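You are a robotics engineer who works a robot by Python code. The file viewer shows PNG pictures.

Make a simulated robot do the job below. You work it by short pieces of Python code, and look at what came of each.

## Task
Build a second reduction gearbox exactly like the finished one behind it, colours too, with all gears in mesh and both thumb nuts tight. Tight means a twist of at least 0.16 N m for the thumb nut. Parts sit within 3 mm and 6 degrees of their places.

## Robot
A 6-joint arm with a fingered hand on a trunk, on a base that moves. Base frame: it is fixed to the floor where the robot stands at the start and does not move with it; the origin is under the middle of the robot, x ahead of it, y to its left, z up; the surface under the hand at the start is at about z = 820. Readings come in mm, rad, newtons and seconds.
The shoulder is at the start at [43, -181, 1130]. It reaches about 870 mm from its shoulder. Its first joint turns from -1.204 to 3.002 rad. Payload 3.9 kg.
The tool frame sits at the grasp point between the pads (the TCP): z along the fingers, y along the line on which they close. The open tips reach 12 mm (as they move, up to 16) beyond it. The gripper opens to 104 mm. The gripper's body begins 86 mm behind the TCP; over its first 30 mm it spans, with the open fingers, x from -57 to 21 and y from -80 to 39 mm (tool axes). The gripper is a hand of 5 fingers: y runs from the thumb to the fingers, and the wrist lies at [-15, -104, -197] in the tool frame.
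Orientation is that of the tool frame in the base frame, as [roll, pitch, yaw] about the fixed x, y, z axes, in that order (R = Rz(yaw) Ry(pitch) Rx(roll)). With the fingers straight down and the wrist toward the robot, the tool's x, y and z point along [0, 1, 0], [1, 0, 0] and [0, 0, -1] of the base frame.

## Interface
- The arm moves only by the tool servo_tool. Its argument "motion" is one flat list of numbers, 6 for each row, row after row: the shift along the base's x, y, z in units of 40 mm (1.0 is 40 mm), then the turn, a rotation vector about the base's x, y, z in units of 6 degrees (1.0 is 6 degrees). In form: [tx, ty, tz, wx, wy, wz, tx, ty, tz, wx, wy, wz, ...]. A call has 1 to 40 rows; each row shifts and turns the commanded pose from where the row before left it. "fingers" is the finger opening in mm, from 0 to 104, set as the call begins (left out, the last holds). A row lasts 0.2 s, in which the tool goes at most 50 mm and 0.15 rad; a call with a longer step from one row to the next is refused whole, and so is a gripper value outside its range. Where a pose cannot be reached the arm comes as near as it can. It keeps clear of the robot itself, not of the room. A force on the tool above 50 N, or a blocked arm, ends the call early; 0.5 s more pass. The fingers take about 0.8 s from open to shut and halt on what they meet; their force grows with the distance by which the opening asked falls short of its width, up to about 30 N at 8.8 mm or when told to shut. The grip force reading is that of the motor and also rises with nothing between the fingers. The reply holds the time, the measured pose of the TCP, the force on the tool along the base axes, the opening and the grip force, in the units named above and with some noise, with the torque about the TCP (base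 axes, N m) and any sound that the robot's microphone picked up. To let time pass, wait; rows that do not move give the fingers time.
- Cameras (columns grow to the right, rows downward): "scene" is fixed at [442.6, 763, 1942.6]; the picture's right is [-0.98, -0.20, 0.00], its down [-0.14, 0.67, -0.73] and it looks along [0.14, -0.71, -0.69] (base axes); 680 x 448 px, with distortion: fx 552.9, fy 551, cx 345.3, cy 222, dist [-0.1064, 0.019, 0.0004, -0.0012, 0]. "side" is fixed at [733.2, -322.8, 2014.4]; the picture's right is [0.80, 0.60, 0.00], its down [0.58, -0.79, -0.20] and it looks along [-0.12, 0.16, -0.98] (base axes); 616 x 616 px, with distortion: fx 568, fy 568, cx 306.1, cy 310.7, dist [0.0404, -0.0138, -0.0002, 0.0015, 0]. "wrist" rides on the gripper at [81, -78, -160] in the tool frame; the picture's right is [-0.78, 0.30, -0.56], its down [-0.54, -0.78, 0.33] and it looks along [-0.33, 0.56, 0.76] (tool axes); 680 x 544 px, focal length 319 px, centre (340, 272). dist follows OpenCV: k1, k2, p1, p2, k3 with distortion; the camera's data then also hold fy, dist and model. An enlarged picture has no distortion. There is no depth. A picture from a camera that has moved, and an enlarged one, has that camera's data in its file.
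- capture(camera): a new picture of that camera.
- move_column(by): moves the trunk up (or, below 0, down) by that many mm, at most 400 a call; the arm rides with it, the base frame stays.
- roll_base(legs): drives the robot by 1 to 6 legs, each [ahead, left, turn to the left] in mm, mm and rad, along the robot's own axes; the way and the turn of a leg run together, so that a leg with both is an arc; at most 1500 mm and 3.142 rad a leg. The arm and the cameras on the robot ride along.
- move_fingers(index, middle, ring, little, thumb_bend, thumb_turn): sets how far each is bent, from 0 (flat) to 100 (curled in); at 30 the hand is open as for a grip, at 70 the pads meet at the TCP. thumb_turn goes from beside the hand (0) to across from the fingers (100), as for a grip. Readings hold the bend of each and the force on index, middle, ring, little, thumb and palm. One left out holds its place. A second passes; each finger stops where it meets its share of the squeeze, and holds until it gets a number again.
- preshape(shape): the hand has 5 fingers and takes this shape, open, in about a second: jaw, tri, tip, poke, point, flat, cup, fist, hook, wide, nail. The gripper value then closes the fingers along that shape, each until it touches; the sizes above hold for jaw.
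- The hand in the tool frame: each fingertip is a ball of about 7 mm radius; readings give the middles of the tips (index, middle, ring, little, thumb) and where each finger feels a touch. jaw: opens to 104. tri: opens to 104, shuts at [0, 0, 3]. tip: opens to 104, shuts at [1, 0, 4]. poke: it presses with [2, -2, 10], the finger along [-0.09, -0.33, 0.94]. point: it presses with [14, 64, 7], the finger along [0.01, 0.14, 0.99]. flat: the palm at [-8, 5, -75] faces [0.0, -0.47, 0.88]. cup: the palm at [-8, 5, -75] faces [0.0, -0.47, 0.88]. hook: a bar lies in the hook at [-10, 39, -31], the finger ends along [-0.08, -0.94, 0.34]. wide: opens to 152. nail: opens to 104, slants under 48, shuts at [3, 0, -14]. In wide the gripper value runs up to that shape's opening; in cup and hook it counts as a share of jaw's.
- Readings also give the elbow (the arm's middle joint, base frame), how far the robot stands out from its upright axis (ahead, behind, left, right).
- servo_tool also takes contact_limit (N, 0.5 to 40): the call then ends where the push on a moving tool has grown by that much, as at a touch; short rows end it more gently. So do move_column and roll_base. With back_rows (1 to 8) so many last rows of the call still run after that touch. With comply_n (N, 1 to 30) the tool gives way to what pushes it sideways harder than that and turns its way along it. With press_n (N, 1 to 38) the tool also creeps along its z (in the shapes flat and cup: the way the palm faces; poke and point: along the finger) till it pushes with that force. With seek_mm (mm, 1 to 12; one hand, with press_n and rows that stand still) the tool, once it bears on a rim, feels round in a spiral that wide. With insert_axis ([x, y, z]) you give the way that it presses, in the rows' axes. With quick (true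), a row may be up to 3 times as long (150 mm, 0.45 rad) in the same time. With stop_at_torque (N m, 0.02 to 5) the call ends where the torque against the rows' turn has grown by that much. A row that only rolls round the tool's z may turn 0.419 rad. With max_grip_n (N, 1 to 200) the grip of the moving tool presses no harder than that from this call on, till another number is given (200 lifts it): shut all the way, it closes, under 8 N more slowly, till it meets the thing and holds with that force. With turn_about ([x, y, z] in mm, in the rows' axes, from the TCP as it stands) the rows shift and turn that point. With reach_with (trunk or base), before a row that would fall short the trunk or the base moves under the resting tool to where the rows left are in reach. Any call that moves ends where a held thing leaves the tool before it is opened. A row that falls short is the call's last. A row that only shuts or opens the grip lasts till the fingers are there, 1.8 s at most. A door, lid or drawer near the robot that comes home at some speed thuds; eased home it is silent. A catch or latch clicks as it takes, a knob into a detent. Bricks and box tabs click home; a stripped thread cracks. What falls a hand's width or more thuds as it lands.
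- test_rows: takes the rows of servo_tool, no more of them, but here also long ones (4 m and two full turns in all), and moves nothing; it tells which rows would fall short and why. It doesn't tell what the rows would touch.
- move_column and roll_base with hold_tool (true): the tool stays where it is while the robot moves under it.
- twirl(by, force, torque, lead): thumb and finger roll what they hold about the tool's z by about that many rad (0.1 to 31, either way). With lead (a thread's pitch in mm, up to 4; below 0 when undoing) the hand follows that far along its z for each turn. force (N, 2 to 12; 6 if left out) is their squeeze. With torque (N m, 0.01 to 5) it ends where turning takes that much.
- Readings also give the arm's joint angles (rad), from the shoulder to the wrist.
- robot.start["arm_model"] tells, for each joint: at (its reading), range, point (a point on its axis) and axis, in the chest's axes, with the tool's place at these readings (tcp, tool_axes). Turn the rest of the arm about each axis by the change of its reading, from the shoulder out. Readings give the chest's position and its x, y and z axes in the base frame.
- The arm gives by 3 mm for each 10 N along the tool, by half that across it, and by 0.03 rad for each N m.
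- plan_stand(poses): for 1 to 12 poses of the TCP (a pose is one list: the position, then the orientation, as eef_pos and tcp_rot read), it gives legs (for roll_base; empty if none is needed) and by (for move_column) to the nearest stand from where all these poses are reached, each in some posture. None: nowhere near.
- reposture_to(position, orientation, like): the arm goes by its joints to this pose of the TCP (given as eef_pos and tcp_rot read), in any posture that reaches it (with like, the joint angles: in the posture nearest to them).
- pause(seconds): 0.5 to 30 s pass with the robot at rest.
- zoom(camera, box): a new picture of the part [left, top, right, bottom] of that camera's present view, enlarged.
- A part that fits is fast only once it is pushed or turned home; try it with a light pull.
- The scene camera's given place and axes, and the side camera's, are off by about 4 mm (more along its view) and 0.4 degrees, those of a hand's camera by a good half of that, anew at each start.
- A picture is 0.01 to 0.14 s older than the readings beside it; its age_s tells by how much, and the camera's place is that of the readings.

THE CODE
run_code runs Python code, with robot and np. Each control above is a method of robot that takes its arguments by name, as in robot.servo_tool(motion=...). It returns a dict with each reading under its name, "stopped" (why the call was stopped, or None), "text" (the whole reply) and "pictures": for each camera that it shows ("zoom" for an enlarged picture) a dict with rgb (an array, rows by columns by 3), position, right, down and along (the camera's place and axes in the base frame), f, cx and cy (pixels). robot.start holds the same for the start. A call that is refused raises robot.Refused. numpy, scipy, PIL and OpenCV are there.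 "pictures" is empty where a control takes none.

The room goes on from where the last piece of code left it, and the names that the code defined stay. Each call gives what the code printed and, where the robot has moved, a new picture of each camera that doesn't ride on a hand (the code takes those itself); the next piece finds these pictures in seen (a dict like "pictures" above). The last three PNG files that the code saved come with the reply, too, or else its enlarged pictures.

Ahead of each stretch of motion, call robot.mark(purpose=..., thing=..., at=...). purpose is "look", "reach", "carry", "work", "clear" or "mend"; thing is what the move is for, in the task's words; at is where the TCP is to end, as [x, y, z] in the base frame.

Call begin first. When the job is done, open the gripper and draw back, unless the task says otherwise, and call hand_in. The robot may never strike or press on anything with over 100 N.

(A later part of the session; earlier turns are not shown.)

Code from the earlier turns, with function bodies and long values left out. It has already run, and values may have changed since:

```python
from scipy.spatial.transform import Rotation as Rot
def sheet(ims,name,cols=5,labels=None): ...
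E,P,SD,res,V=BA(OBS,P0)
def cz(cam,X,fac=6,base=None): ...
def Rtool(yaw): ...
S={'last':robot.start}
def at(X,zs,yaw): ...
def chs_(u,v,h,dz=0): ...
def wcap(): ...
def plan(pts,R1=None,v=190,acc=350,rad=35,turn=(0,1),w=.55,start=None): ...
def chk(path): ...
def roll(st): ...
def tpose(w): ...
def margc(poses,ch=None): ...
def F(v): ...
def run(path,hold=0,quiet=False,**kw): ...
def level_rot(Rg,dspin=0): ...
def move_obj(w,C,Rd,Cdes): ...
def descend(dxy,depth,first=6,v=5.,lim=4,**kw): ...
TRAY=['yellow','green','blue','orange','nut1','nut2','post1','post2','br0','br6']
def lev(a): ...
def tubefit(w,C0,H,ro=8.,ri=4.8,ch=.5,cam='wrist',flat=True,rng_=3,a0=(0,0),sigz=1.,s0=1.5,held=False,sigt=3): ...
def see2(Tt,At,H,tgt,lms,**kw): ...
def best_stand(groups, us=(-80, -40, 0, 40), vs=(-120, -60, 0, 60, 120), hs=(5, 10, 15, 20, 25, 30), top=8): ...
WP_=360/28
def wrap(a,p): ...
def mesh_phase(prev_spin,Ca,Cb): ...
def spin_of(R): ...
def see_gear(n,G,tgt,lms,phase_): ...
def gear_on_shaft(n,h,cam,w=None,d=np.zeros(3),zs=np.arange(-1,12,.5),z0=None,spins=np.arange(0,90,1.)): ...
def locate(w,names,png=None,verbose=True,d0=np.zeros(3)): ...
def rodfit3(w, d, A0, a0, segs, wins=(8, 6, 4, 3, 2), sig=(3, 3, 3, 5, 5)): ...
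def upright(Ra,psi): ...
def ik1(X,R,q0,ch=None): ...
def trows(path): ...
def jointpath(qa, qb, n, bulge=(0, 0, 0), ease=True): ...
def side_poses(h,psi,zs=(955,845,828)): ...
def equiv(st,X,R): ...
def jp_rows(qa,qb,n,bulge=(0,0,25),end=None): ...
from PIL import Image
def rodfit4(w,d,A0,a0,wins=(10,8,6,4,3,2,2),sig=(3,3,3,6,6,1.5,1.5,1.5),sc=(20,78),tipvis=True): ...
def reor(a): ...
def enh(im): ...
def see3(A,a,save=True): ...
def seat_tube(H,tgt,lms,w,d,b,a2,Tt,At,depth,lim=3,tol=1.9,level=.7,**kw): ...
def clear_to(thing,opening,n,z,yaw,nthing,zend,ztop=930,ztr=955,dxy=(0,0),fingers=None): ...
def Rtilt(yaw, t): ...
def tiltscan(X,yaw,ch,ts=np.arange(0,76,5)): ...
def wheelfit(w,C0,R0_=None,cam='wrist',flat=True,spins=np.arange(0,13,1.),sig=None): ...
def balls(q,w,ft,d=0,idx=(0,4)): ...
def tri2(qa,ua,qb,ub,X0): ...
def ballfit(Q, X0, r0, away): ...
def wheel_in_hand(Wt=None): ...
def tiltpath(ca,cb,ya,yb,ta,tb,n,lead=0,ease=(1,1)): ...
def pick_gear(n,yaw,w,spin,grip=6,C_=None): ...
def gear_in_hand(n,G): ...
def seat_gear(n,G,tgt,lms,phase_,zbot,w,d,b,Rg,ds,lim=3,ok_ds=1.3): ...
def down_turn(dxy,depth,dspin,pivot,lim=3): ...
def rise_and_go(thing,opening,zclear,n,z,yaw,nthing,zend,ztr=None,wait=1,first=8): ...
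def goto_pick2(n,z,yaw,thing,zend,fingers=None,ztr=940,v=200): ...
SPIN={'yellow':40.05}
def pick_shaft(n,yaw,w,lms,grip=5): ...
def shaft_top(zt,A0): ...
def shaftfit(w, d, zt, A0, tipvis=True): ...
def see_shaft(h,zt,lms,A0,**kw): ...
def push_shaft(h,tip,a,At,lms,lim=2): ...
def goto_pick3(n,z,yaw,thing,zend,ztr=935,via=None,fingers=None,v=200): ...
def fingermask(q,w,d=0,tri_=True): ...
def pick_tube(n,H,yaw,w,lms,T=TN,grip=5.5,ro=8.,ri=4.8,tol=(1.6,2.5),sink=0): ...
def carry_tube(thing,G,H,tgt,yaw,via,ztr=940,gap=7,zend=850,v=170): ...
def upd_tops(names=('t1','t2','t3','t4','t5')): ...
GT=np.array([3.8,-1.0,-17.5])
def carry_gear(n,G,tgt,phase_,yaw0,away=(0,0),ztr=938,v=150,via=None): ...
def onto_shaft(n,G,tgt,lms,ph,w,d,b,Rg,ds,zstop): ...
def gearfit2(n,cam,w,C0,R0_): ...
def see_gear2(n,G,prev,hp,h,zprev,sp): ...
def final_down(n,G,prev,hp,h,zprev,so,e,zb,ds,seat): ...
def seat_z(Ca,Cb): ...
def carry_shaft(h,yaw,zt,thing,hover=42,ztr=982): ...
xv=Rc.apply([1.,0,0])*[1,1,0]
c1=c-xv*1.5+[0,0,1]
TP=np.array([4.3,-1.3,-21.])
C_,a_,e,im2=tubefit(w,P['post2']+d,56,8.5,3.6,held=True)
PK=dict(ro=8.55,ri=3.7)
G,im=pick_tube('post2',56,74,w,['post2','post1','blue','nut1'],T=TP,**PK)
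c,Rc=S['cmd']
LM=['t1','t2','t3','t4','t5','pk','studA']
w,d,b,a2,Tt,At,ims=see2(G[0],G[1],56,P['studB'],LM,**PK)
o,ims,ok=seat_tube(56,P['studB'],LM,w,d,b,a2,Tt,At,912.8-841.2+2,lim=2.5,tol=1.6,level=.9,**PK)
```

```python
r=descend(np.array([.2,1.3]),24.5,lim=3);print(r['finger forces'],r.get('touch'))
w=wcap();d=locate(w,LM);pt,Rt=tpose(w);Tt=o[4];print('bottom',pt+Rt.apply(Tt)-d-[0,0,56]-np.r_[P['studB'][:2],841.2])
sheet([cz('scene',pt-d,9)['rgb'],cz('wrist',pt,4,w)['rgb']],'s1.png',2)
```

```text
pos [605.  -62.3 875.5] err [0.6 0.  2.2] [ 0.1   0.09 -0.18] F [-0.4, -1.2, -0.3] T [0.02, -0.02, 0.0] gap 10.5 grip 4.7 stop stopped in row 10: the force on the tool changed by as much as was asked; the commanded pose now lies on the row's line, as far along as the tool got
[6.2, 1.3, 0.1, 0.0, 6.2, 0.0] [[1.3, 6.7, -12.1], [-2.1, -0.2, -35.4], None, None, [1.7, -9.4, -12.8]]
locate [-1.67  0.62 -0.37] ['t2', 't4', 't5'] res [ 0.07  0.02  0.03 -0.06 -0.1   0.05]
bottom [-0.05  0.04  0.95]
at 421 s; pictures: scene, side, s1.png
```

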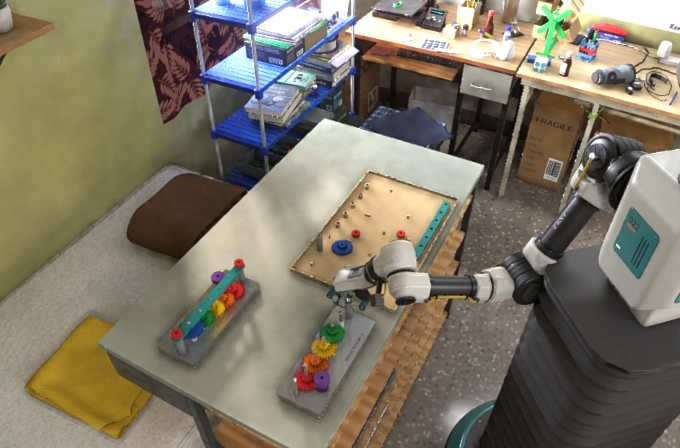

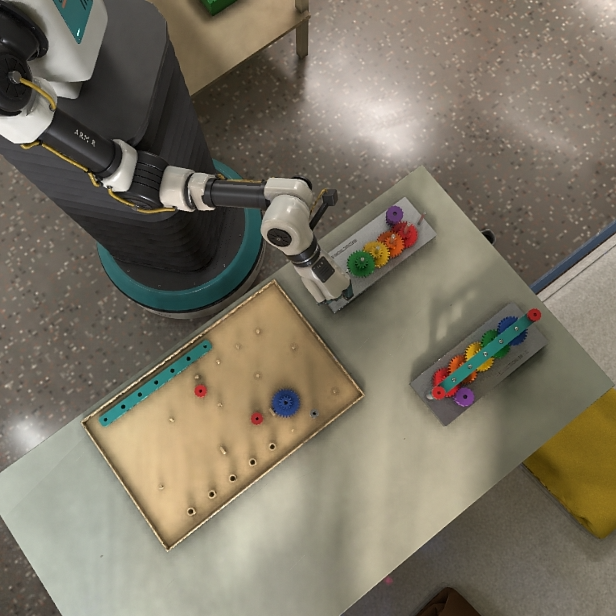

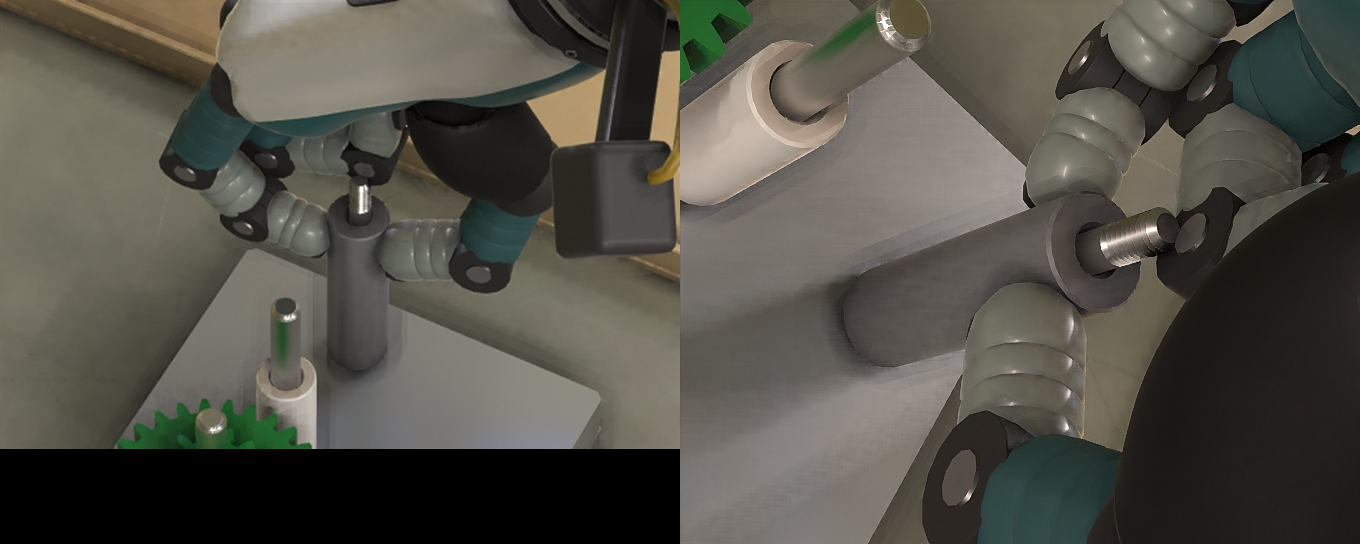

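```python
c,Rc=S['cmd'];xv=Rc.apply([1.,0,0])*[1,1,0];robot.mark(purpose='clear',thing='grey post',at=F(np.r_[c[:2],924]))
c1=c-xv*2+[0,0,2]
r=run([(c1,Rc)]+plan([np.r_[c1[:2],924]],v=100,start=(c1,Rc)),fingers=37)
P['_s']=P['blue']-Rtool(64).apply(GT*[1,1,0]);S['offt']=np.array([0,1,0])
r=goto_pick3('_s',858,64,'blue gear',825,ztr=932,via=[np.array([655,-285,922.])])
C_,a_,e,im=tubefit(None,np.r_[P['studB'][:2],897.2],56,cam='scene',rng_=1.5,**PK);C2,a_,e,im2=tubefit(None,np.r_[P['studB'][:2],897.2],56,cam='side',rng_=1.5,**PK);print(seat_z(C2,C_)-np.r_[P['studB'][:2],841.2])
Cg,sg,im3=gear_on_shaft('green','h4','side',z0=886.2,zs=[0],spins=np.arange(74,86,.5));SPIN['green']=sg;upd_tops()
w=wcap();sheet([im,im2,cz('wrist',P['blue'],2.5,w)['rgb']],'s1.png',2)
```

```text
pos [607.  -62.1 925. ] err [2.18 2.19 1.  ] [-0.01  0.1  -0.18] F [0.2, -0.2, 0.1] T [-0.01, 0.0, -0.01] gap 37.1 grip 0.0 stop None
err 0.000 sm 0.38 mg 0.40 dq 0.12 elz 999 q [ 0.3   0.52  1.32  0.03 -1.19  0.85]
pos [ 671.3 -304.7  855.9] err [ 0.8  -1.03 -2.1 ] [ 0.01  0.41 -0.12] F [0.5, 0.4, 0.1] T [0.0, 0.0, -0.04] gap 37.0 grip 0.1 stop None
[-0.54 -0.3  55.37]
green side offset [ 0.9  -1.05  4.38] tilt [ 0.13 -0.33] spin 80.74 fit 0.47
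t1 [-0.1   0.18] [-0.24  0.16] 0.75 0.61
t2 [0.08 0.26] [-0.09  0.1 ] 0.7 0.79
t3 [0.34 0.14] [ 0.05 -0.02] 1.07 0.67
t4 [0.3  0.07] [0.26 0.07] 0.69 2.0
t5 [0.04 0.43] [-0.19  0.16] 0.89 0.57
at 425 s; pictures: scene, side, s1.png
```

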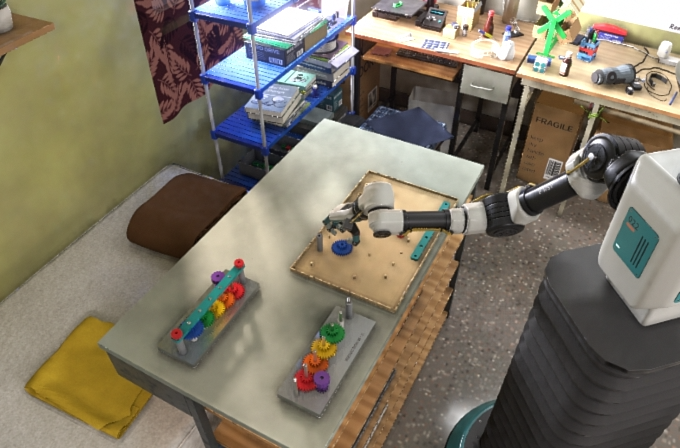

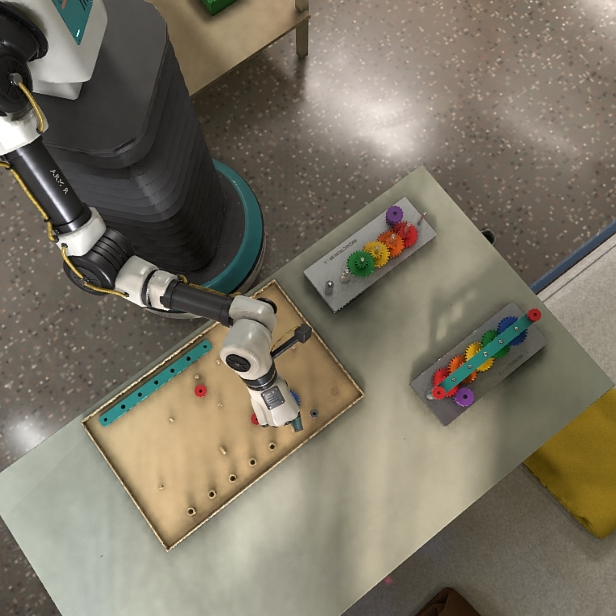

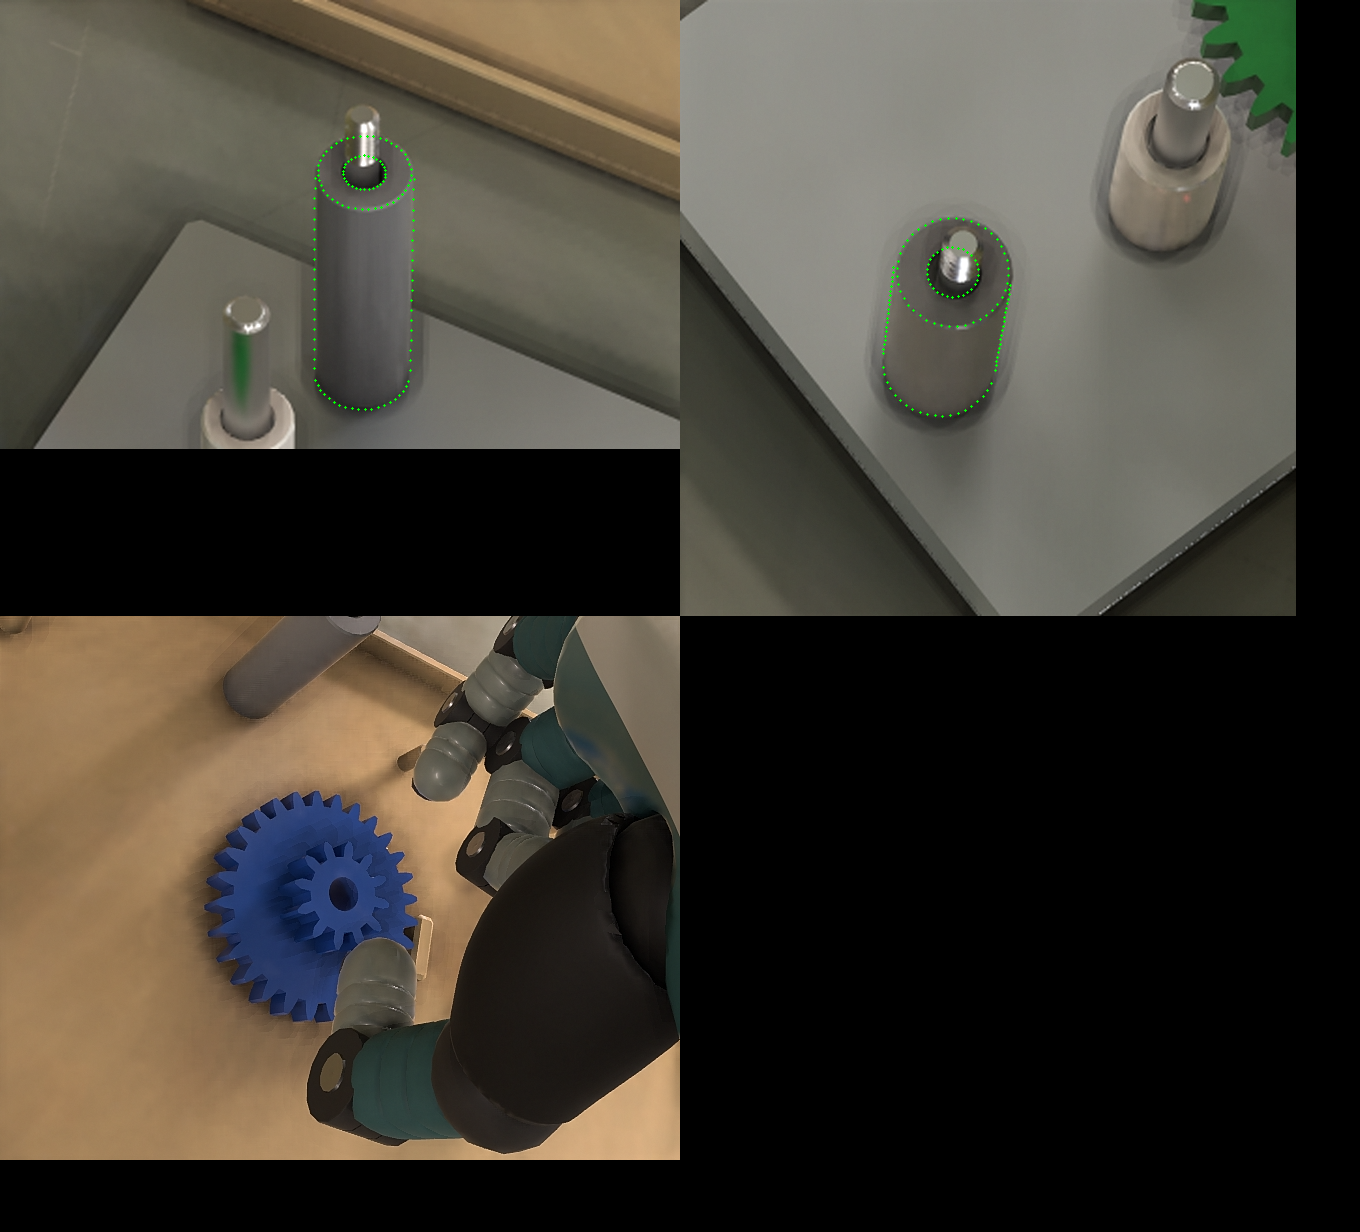

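```python
G,im=pick_gear('blue',64,w,None);Image.fromarray(im).save('s2.png');assert G is not None
TRAY.remove('blue');ph=mesh_phase(SPIN['green'],P['h4'],P['h5']);print(ph);S['off']=np.array([-1.8,1.6,.5])
def carry_gear(n,G,tgt,phase_,yaw0,away=(0,0),ztr=940,v=150,via=None):
    c,Rc=S['cmd'];Rp=Rtool(yaw0);Rp=lev(Rp.apply([.075,.025,-1.]))*Rp;Rp=Rot.from_euler('z',wrap(phase_-spin_of(Rp*G[1]),WP_),degrees=True)*Rp
    g=tgt+[0,0,18+6]-Rp.apply(G[0])+S['off'];u=(g-c)*[1,1,0];u/=np.linalg.norm(u);aw=np.r_[away,0]
    pre=[(c+aw*f+[0,0,z],Rc) for f,z in((.6,1),(1,3.5),(1,8),(1,15))];c1=pre[-1][0]
    path=plan([c1+[0,0,14]]+(via or [np.r_[(c1+u*70)[:2],ztr]])+[np.r_[g[:2],ztr],g],Rp,v=v,acc=250,rad=[14]+[50]*len(via or [1])+[ztr-g[2]],turn=(.2,.88),start=pre[-1])
    path=pre+path[1:];assert chk(path);robot.mark(purpose='carry',thing=n+' gear',at=F(np.r_[g[:2],877]))
    r=run(path,hold=1);print(r['finger forces'],r.get('touch'));return r
r=carry_gear('blue',G,P['t5'],ph,92,away=(.8,1.5),via=[np.array([650,-235,938.])])
LM=['t1','t2','t3','t4','pk','studA']
w,d,b,Rg,ds,G,ims=see_gear('blue',G,P['t5'],LM,ph);sheet(ims,'s1.png',2);print(G[0],G[1].apply([0,0,100.]))
```

```text
blue centre [ 670.73 -299.98  844.05] tilt [-0.13  0.19] spin 78.94 fit 0.45
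pos [ 671.7 -300.8  825.8] err [2.38 1.34 2.03] [-0.01  0.11 -0.  ] F [0.0, 0.6, 1.0] T [-0.01, -0.06, 0.01] gap 36.3 grip 0.0 stop stopped in row 7: the force on the tool changed by as much as was asked; the commanded pose now lies on the row's line, as far along as the tool got
[1.3, 0.1, 0.0, 0.1, 0.1, 0.0] [[4.9, 22.0, -5.8], None, None, None, None]
blue centre [ 670.7  -300.37  842.94] tilt [-0.25  0.16] spin 78.9 fit 0.49
top in tool [  2.11  -0.38 -17.65]
pos [ 671.3 -300.6  825.5] err [-0.4  0.2 -0.3] [-0.01  0.11 -0.  ] F [-0.3, 0.16, 2.1] T [0.0, -0.02, 0.04] gap 20.7 grip 6.5 stop None
[8.9, 0.0, 0.0, 0.0, 8.4, 0.0] [[3.1, 12.7, -11.3], None, None, None, [4.1, -15.1, -12.9]] [[2.7, 17.0, -14.0], [-8.6, -2.4, -58.7], [-25.4, -5.0, -65.5], [-37.4, -6.5, -69.8], [2.6, -19.7, -15.3]]
blue centre [ 669.56 -297.78  842.9 ] tilt [-0.2   0.27] spin 77.59 fit 0.49
held [  3.9   -2.08 -18.02]
0.3712108311981197
err 0.000 sm 0.37 mg 0.35 dq 0.09 elz 1004 q [ 0.41 -0.05  1.57 -0.28 -1.33  0.46]
pos [616.4 -19.7 912.2] err [-0.53  0.32 -1.09] [-0.06  0.09 -0.05] F [-0.5, -0.2, 0.3] T [-0.03, 0.02, -0.02] gap 20.8 grip 6.0 stop None
[7.7, 0.0, 0.0, 0.1, 7.6, 0.1] [[3.2, 12.9, -11.5], None, None, None, [3.0, -15.4, -10.9]]
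locate [-3.05  1.05  1.57] ['pk', 't1', 't2', 't4'] res [-0.1  -0.12 -0.02  0.17  0.1   0.09  0.21  0.04]
blue centre [612.79 -16.83 931.08] tilt [-1.56  2.07] spin 13.45 fit 0.48
blue centre [615.47 -18.02 930.68] tilt [-1.35  2.24] spin 13.5 fit 0.49
bottom - target: wrist [0.11 0.54 4.53] scene [-0.32  0.33  5.7 ] spin to go -0.25 cmd-true [-1.12  1.11  2.06]
[  4.59  -1.81 -18.04] [ 11.05  -0.36 -99.39]
at 433 s; pictures: scene, side, s2.png, s1.png
```

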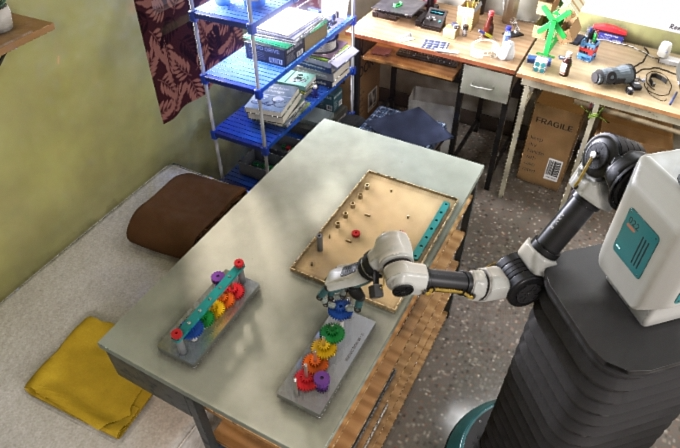

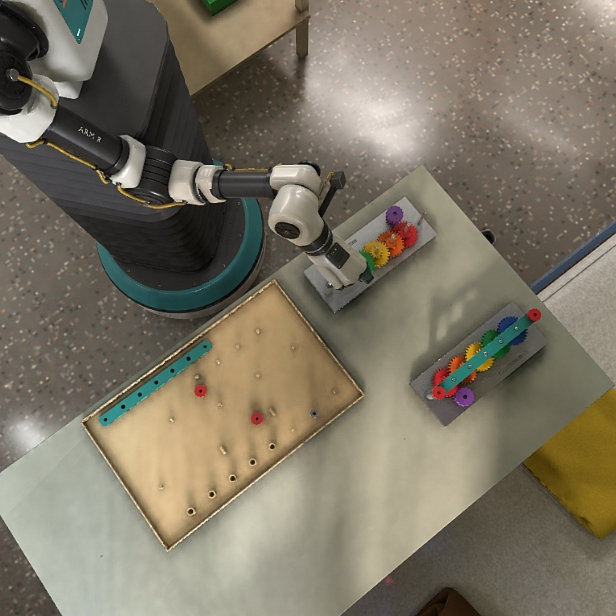

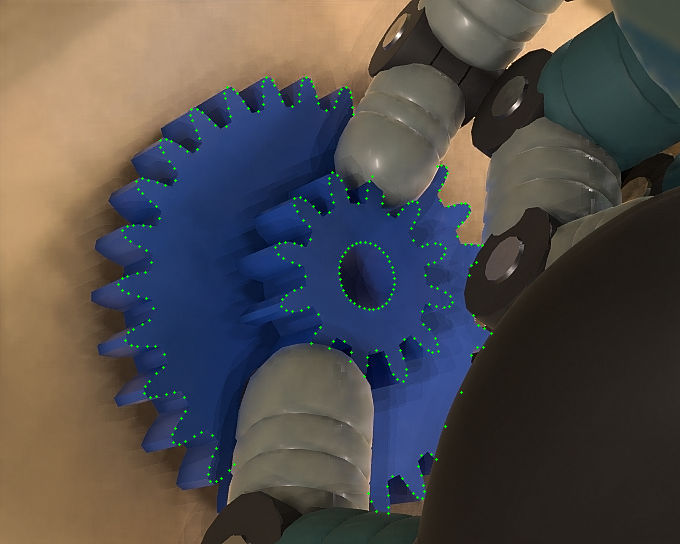

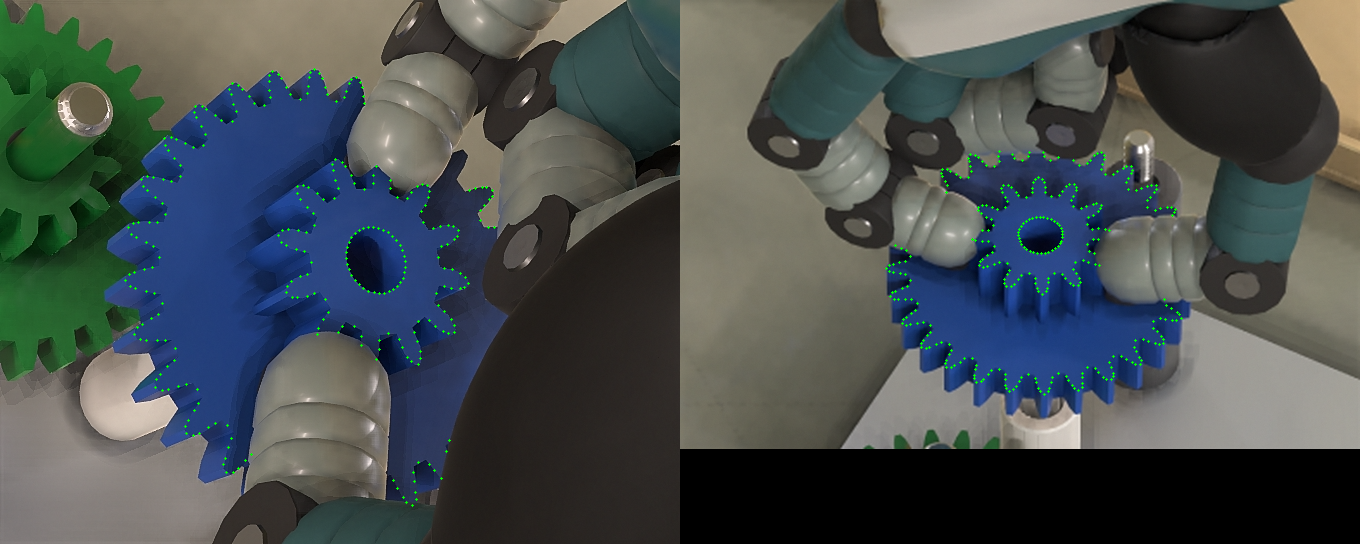

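```python
e=b-d-P['t5'];Rd=Rot.from_rotvec(level_rot(Rg,ds).as_rotvec()*.85);g,Rn=move_obj(w,b,Rd,b-np.r_[e[:2]*.7,0]);c,Rc=S['cmd'];D=(b-d)[2]-889.8
path=[]
for z,f in((.4,.3),(1.5,.7),(3,1),(5,1),(7,1),(10,1),(14,1),(D-3,1),(D-1,1),(D,1)):path.append((c+(g-c)*f-[0,0,z],Rot.from_rotvec(Rd.as_rotvec()*f)*Rc))
r=run(path,contact_limit=3);print(r['finger forces'],r.get('touch'))
G,ds,zb,so,e,ims=see_gear2('blue',G,'green','h4','h5',886.2,SPIN['green']);sheet(ims,'s1.png',2)
```

```text
pos [614.4 -20.9 889.6] err [-2.43 -0.51 -1.84] [-0.2   0.13 -0.05] F [0.2, 0.0, -0.7] T [0.04, 0.01, 0.0] gap 20.6 grip 6.2 stop None
[7.6, 0.0, 0.0, 0.1, 7.9, 0.0] [[3.5, 12.8, -10.9], None, None, None, [3.2, -15.1, -11.3]]
blue wrist [612.28 -18.78 909.03] tilt [-0.5  1.3] spin 13.52 fit 0.49
blue scene [615.62 -19.08 908.08] tilt [-0.4  1.5] spin 13.54 fit 0.49
green scene offset [ 0.16  0.23 -0.68] tilt [-0.29  0.38] spin 80.9 fit 0.49
bottom z 889.6893672319187 off axis [-0.5   0.33] [-0.67  0.28] spin to go -0.37143054817687293
at 435 s; pictures: scene, side, s1.png
```

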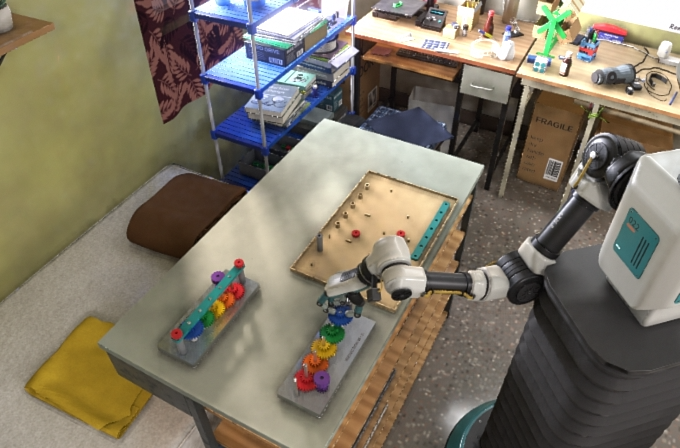

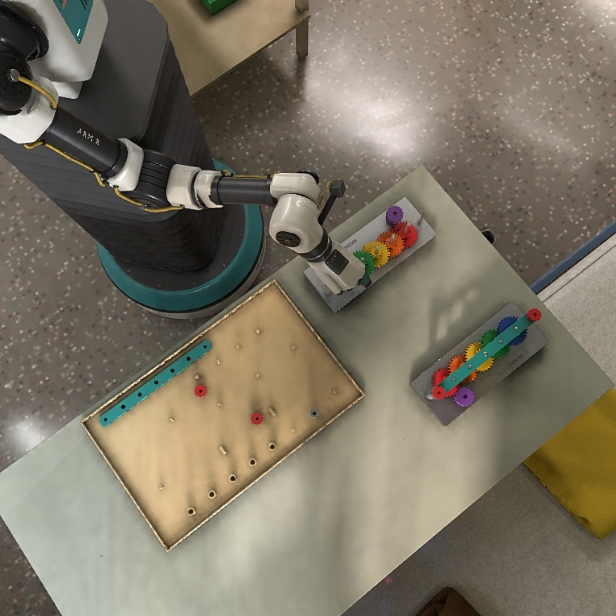

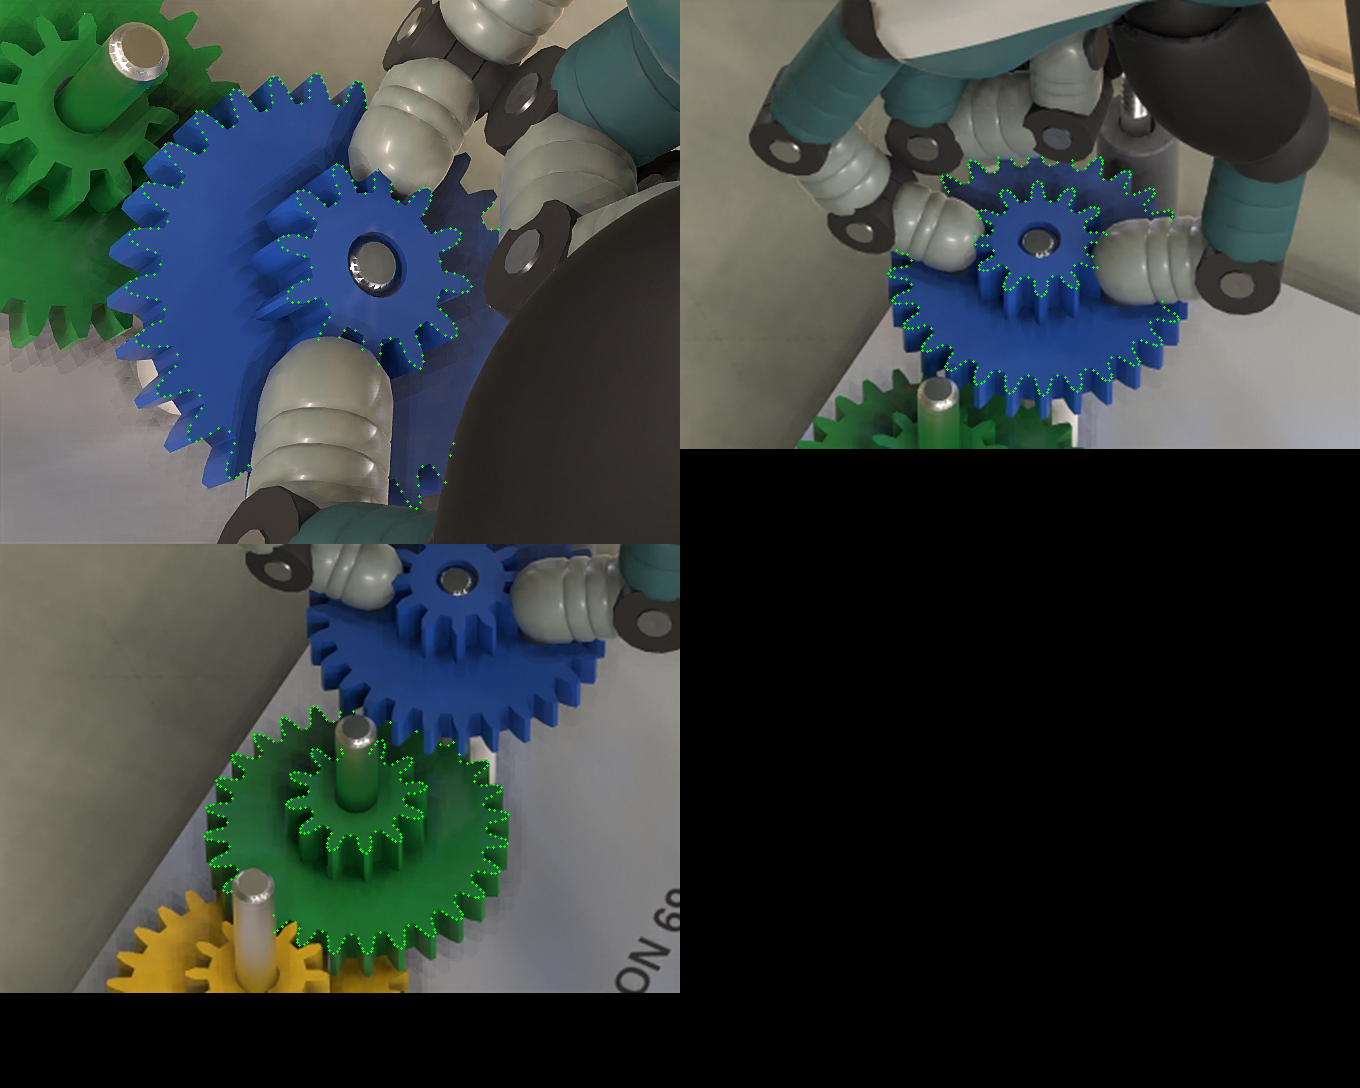

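```python
G,ds,zb,so,e,ims=final_down('blue',G,'green','h4','h5',886.2,so,e,zb,ds,877.2);sheet(ims,'s1.png',2)
```

```text
pos [617.5 -21.2 876.5] err [ 0.25 -0.52  0.05] [-0.09  0.06 -0.39] F [-0.2, 0.0, 1.7] T [0.02, -0.01, -0.02] gap 20.4 grip 6.5 stop None
[8.7, 0.1, 0.0, 0.0, 9.9, 0.1] [[2.7, 12.2, -11.9], None, None, None, [1.7, -14.3, -11.3]]
blue wrist [614.53 -19.83 895.72] tilt [-1.55  0.7 ] spin 13.7 fit 0.5
blue scene [616.59 -19.83 895.41] tilt [-1.16  1.03] spin 13.74 fit 0.5
green scene offset [-0.07  1.03  0.45] tilt [-0.37  0.31] spin 80.91 fit 0.49
bottom z 877.0281830599691 off axis [ 0.32 -0.68] [ 0.29 -0.48] spin to go -0.5589631445106402
at 437 s; pictures: scene, side, s1.png
```

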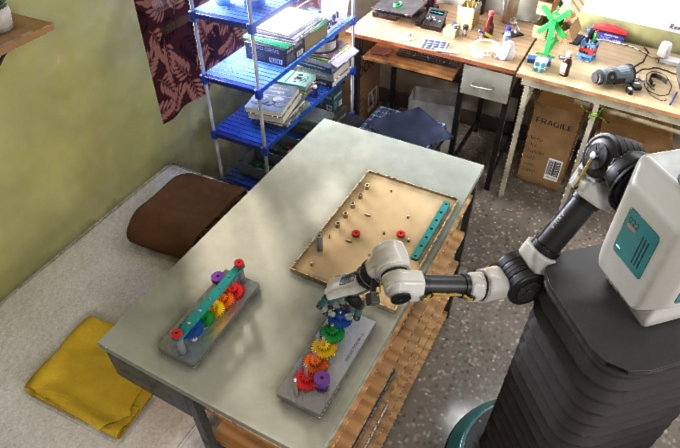

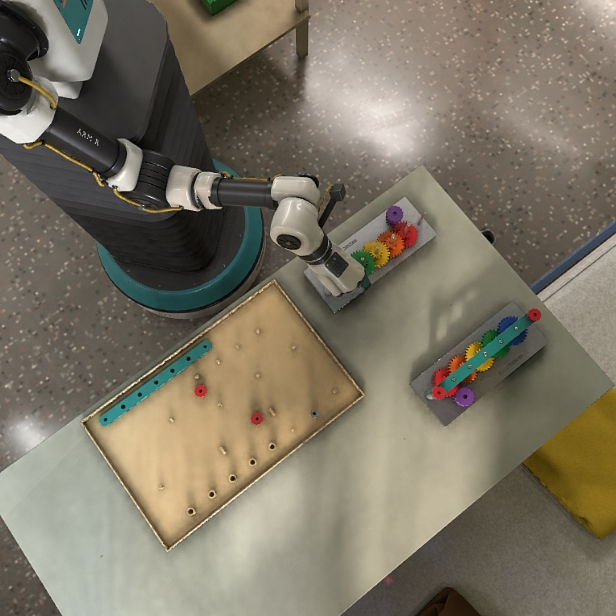

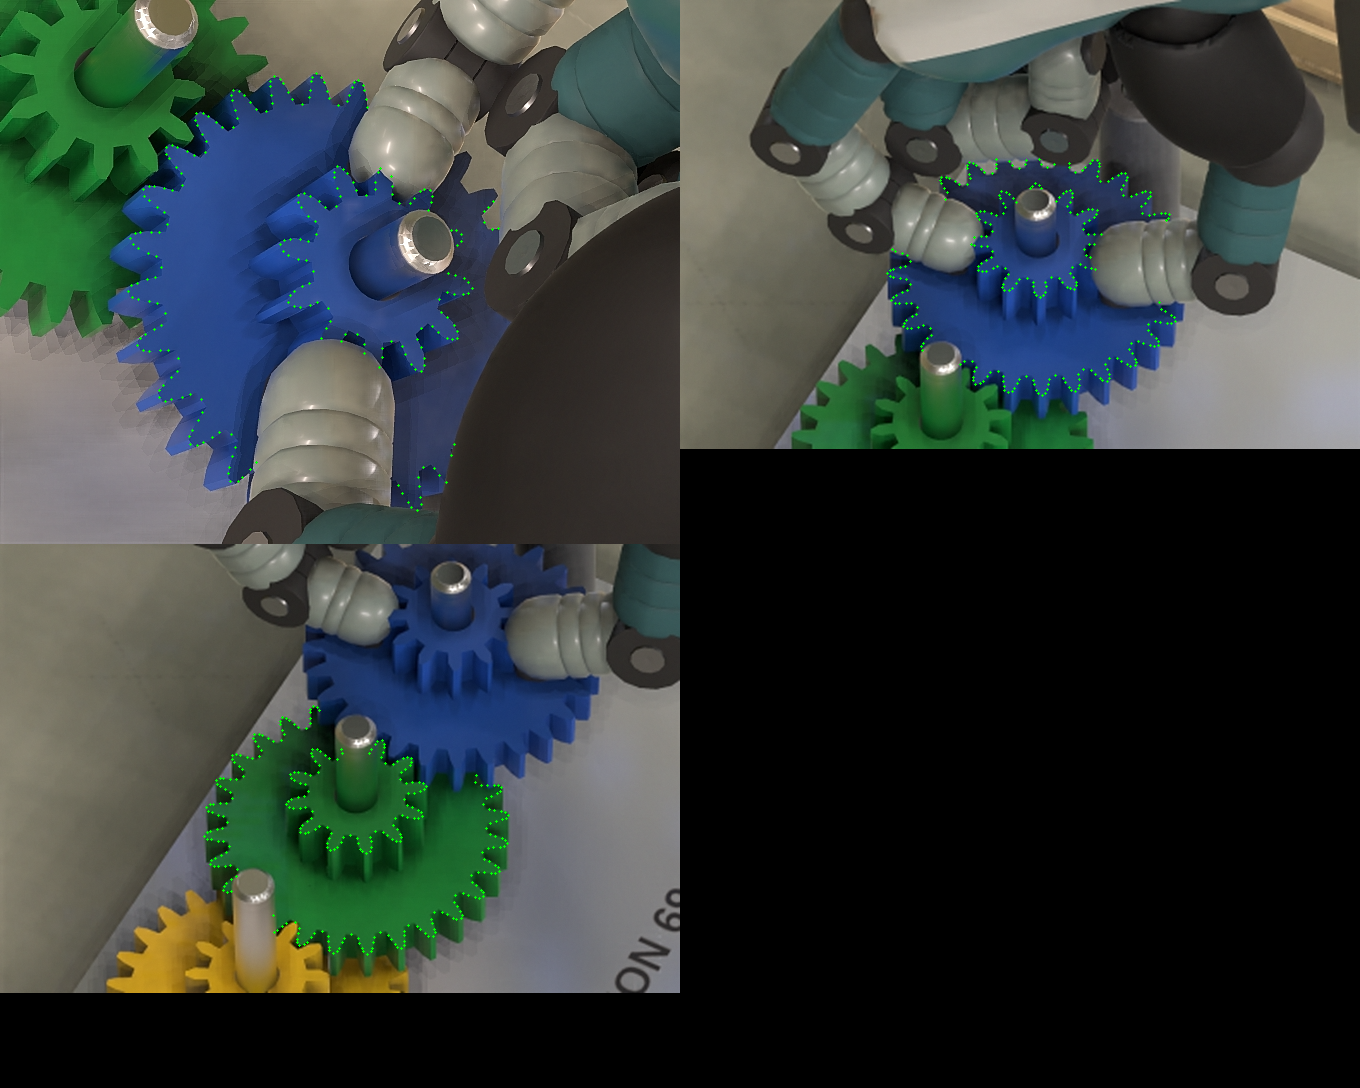

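```python
best_stand([(P['post1'],(858,965),(60,75,90)),(P['studA'],(875,965),(75,90,105))],us=(0,20,50),vs=(-45,0,40,80,120),hs=(20,24,28,32,36))
print('bridge');best_stand([(P['br'],(820,900),(74,)),(P['h3'],(885,945),(74,))],us=(0,20,50,80),vs=(-160,-120,-80,-45,0,40),hs=(-10,-5,0,5,10,15,20,25),top=3)
for s_ in [(10,-45,26),(10,-45,0),(0,-45,-10),(0,-120,0),(0,-200,5),(0,-200,-10),(10,40,-15),(10,120,-20)]:
    print(s_,margc(at(P['br'],(820,900,940),74),chs_(*s_)),margc(at(P['nut2'],(820,930),60),chs_(*s_)),margc(at(P['h3'],(885,945),74),chs_(*s_)))
print(P['br'],P['br0'],P['br6'])
```

```text
(0.27, (0, 0, 32), [(0.27, 60), (0.29, 105)])
(0.26, (0, 40, 28), [(0.27, 60), (0.26, 105)])
(0.26, (20, -45, 36), [(0.26, 60), (0.28, 105)])
(0.26, (20, 0, 32), [(0.26, 60), (0.26, 105)])
(0.25, (20, 120, 24), [(0.25, 60), (0.26, 105)])
(0.24, (0, -45, 36), [(0.27, 60), (0.24, 105)])
(0.24, (0, 80, 24), [(0.25, 60), (0.24, 105)])
(0.24, (0, 80, 28), [(0.24, 60), (0.32, 105)])
bridge
(-0.1, (0, -160, -10), [(0.22, 74), (-0.1, 74)])
(-0.1, (0, -160, -5), [(0.33, 74), (-0.1, 74)])
(-0.1, (0, -160, 0), [(0.4, 74), (-0.1, 74)])
(10, -45, 26) [-0.1 -0.1 -0.1] [ 0.25 -0.1 ] [0.19 0.17]
(10, -45, 0) [0.41 0.3  0.24] [0.45 0.43] [-0.1 -0.1]
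(0, -45, -10) [0.45 0.41 0.37] [0.36 0.35] [-0.1 -0.1]
(0, -120, 0) [0.44 0.37 0.33] [0.38 0.37] [-0.1 -0.1]
(0, -200, 5) [0.43 0.39 0.36] [0.3  0.28] [-0.1 -0.1]
(0, -200, -10) [0.14 0.1  0.08] [ 0.06 -0.1 ] [-0.1 -0.1]
(10, 40, -15) [0.45 0.41 0.38] [0.41 0.46] [-0.1 -0.1]
(10, 120, -20) [0.38 0.42 0.4 ] [0.35 0.43] [-0.1 -0.1]
[ 431.98 -426.08  833.13] [ 397.8  -544.18  833.13] [ 466.16 -307.98  833.13]
at 437 s; pictures: none, as the robot has not moved
```

```python
c,Rc=S['cmd'];robot.mark(purpose='clear',thing='blue gear',at=F(np.r_[c[:2],922]))
r=run([(c+[0,0,1],Rc)]+plan([np.r_[c[:2],922]],v=100,start=(c+[0,0,1],Rc)),fingers=32)
TP=np.array([4.8,-1.3,-20.])
P['_s']=P['post1']-Rtool(74).apply(TP*[1,1,0]);S['offt']=np.array([0,1,0])
r=goto_pick3('_s',896,74,'grey post',861,ztr=936,via=[np.array([718,-255,930.])],fingers=28)
Cb,sb,im=gear_on_shaft('blue','h5','side',z0=895.2,zs=[0],spins=np.arange(8,20,.5));Cb2,sb2,im2=gear_on_shaft('blue','h5','scene',z0=895.2,zs=[0],spins=np.arange(8,20,.5));print(seat_z(Cb,Cb2)-P['h5']);upd_tops()
sheet([im,im2],'s2.png',2)
w=wcap();G,im=pick_tube('post1',56,74,w,['post1','nut1','nut2'],T=TP,**PK);Image.fromarray(im).save('s1.png')
```

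```text
pos [616.2 -20.9 921.1] err [-1.05 -0.22 -0.9 ] [-0.14  0.18 -0.38] F [-0.5, 0.1, -1.2] T [0.02, -0.01, 0.03] gap 31.7 grip 0.1 stop None
err 0.000 sm 0.31 mg 0.38 dq 0.11 elz 1008 q [ 0.55  0.51  1.1   0.11 -1.12  0.56]
pos [ 731.1 -290.4  893.3] err [ 0.18 -2.25 -2.7 ] [-0.11  0.25 -0.38] F [-0.4, 0.5, 0.0] T [-0.04, -0.02, 0.01] gap 27.7 grip 0.1 stop None
blue side offset [-0.15 -0.64  1.88] tilt [ 0.05 -0.26] spin 13.9 fit 0.47
blue scene offset [-0.73  0.24 -0.25] tilt [-0.16  0.39] spin 13.97 fit 0.46
[-0.54  0.   53.4 ]
t1 [-0.02  0.12] [-0.17  0.17] 0.54 1.0
t2 [-0.04  0.26] [-0.22  0.28] 0.73 0.54
t3 [0.35 0.14] [0.03 0.05] 1.09 0.92
t4 [0.19 0.2 ] [-0.06  0.06] 0.68 0.56
t5 [ 0.04 -0.01] [-0.35 -0.1 ] 0.68 0.92
locate [-0.72  1.5   0.62] ['post1', 'nut1'] res [ 0.05 -0.12 -0.05  0.12]
err 0.000 sm 0.29 mg 0.88 dq 0.03 elz 1059 q [ 0.55  0.48  1.02  0.08 -1.04  0.56]
pos [ 729.1 -287.2  862.9] err [-1.19 -1.56 -1.23] [-0.11  0.25 -0.38] F [-0.5, -0.4, 1.0] T [0.0, -0.01, 0.02] gap 27.7 grip 0.0 stop None
top in tool [  3.48   0.12 -17.93] 0.6
pos [ 729.1 -287.1  863. ] err [-1.19 -1.46 -1.13] [-0.14  0.14 -0.38] F [0.5, -0.01, -0.14] T [-0.04, -0.01, 0.0] gap 11.0 grip 5.7 stop None
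[6.6, 0.0, 0.1, 0.0, 5.8, 0.0] [[2.6, 7.4, -9.8], None, None, None, [2.2, -10.6, -15.7]] [[2.8, 11.5, -13.3], [-9.0, -3.4, -57.1], [-25.0, -7.3, -62.4], [-36.1, -6.3, -69.0], [3.6, -15.2, -14.2]]
held [  3.17  -1.48 -17.93] [-0.98  0.25] 0.93
at 445 s; pictures: scene, side, s2.png, s1.png
```

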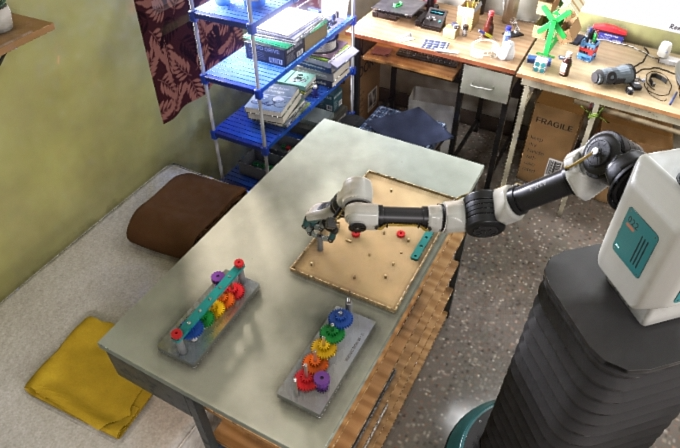

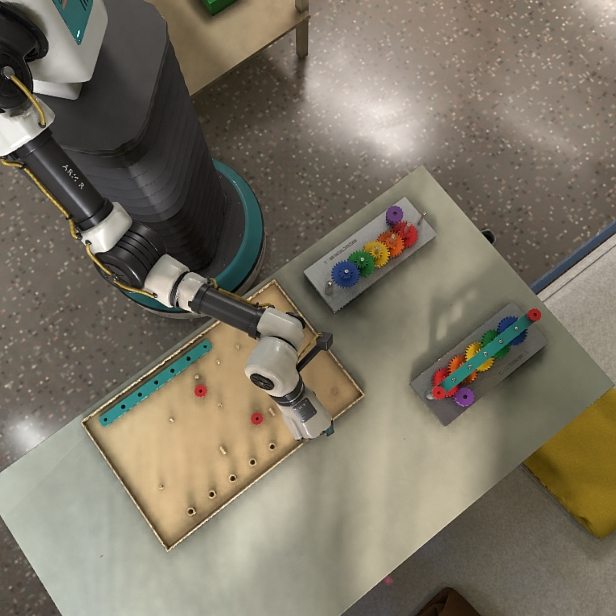

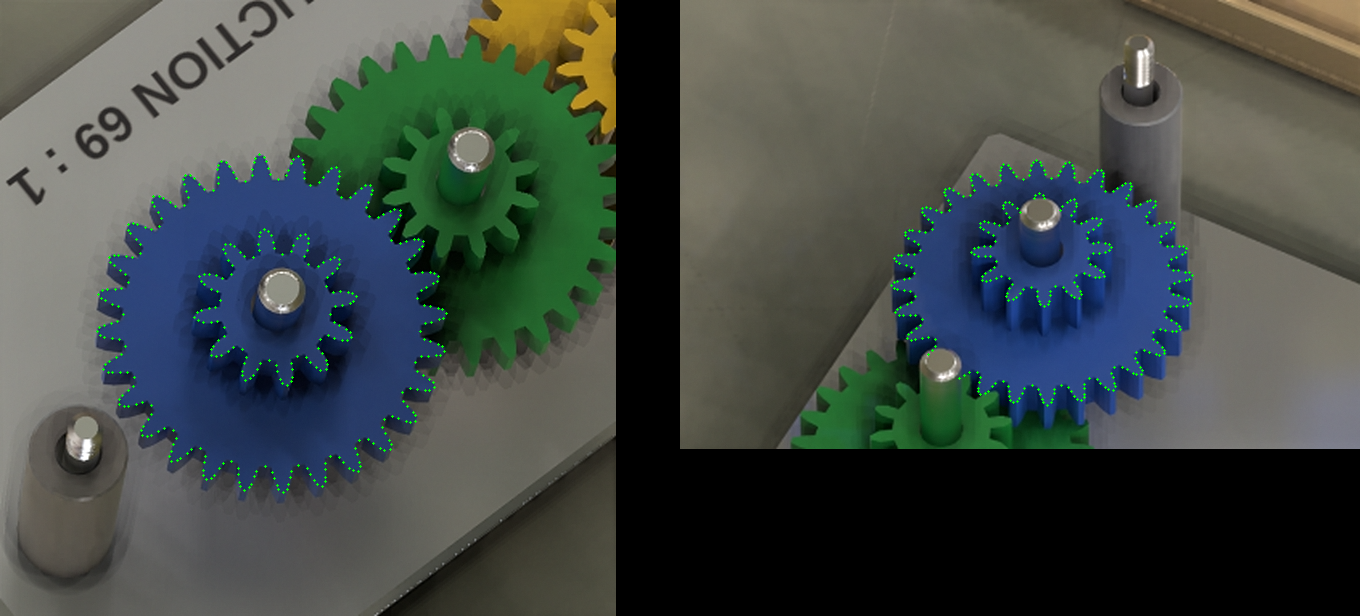

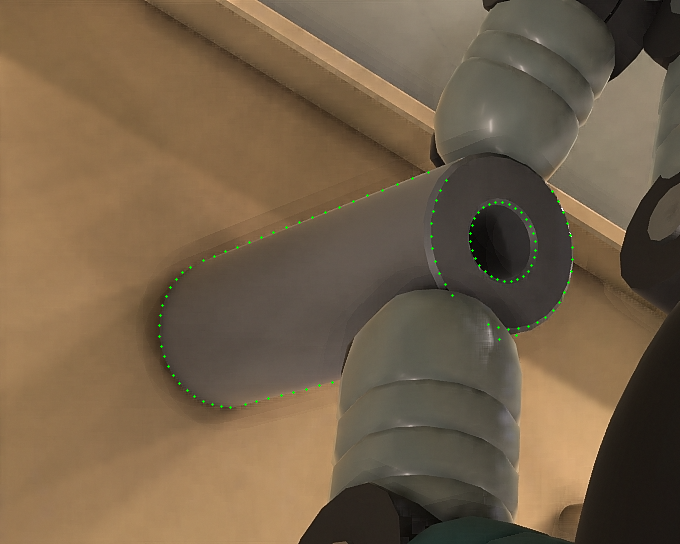

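```python
assert G is not None
TRAY.remove('post1');st=(5,0,32);Rp=Rtool(98);g=P['studA']+[0,0,56+16]-Rp.apply(G[0])+[-1,1.5,.7];X,R=equiv(st,g,Rp);c,Rc=S['cmd']
pre=[(c+[0,0,z],Rc) for z in(1,4,10,18)]
path=pre+plan([np.r_[c[:2],925],np.array([715,-190,X[2]]),X],R,rad=[35,50],turn=(.1,.9),v=160,acc=260,start=pre[-1])[1:];assert chk(path)
robot.mark(purpose='carry',thing='grey post',at=F(np.r_[g[:2],877]))
r=run(path);print(r['finger forces'],r.get('touch'))
r=roll(st);print(r['finger forces'],r.get('touch'))
LM=['t1','t2','t3','t4','t5','pk']
w=wcap();print(locate(w,LM+['studA']));Image.fromarray(w['rgb']).resize((1360,1088)).save('c.png')
```

```text
err 0.000 sm 0.30 mg 0.27 dq 0.07 elz 1053 q [ 0.77 -0.13  1.14 -0.39 -1.32  0.47]
pos [681.2  52.2 965.9] err [-0.61 -0.79 -1.67] [-0.46  0.2  -0.36] F [0.8, 0.1, -0.6] T [-0.01, -0.01, 0.02] gap 10.7 grip 4.9 stop None
[6.1, 0.0, 0.1, 0.0, 6.0, 0.0] [[1.4, 7.1, -11.8], None, None, None, [-0.1, -9.8, -15.0]]
rolled (array([5.6 , 2.04]), np.float64(0.5569935408340281)) [8.1, 0.6, 0.558] want [ 4.81 -1.38] 0.559 tcp [675.8, 173.1, 966.3] [-179.91    0.4    97.69] None 10.8 5.1
[5.5, 0.1, 0.1, 0.0, 5.2, 0.0] [[2.5, 7.1, -12.2], None, None, None, [1.4, -10.7, -14.7]]
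locate [-2.32 -0.46  1.84] ['pk', 't2', 't3', 't4', 'studA'] res [-0.1  -0.24 -0.01  0.18  0.04  0.2   0.06 -0.07  0.19  0.13]
[-2.32 -0.46  1.84]
at 451 s; pictures: scene, side, c.png
```

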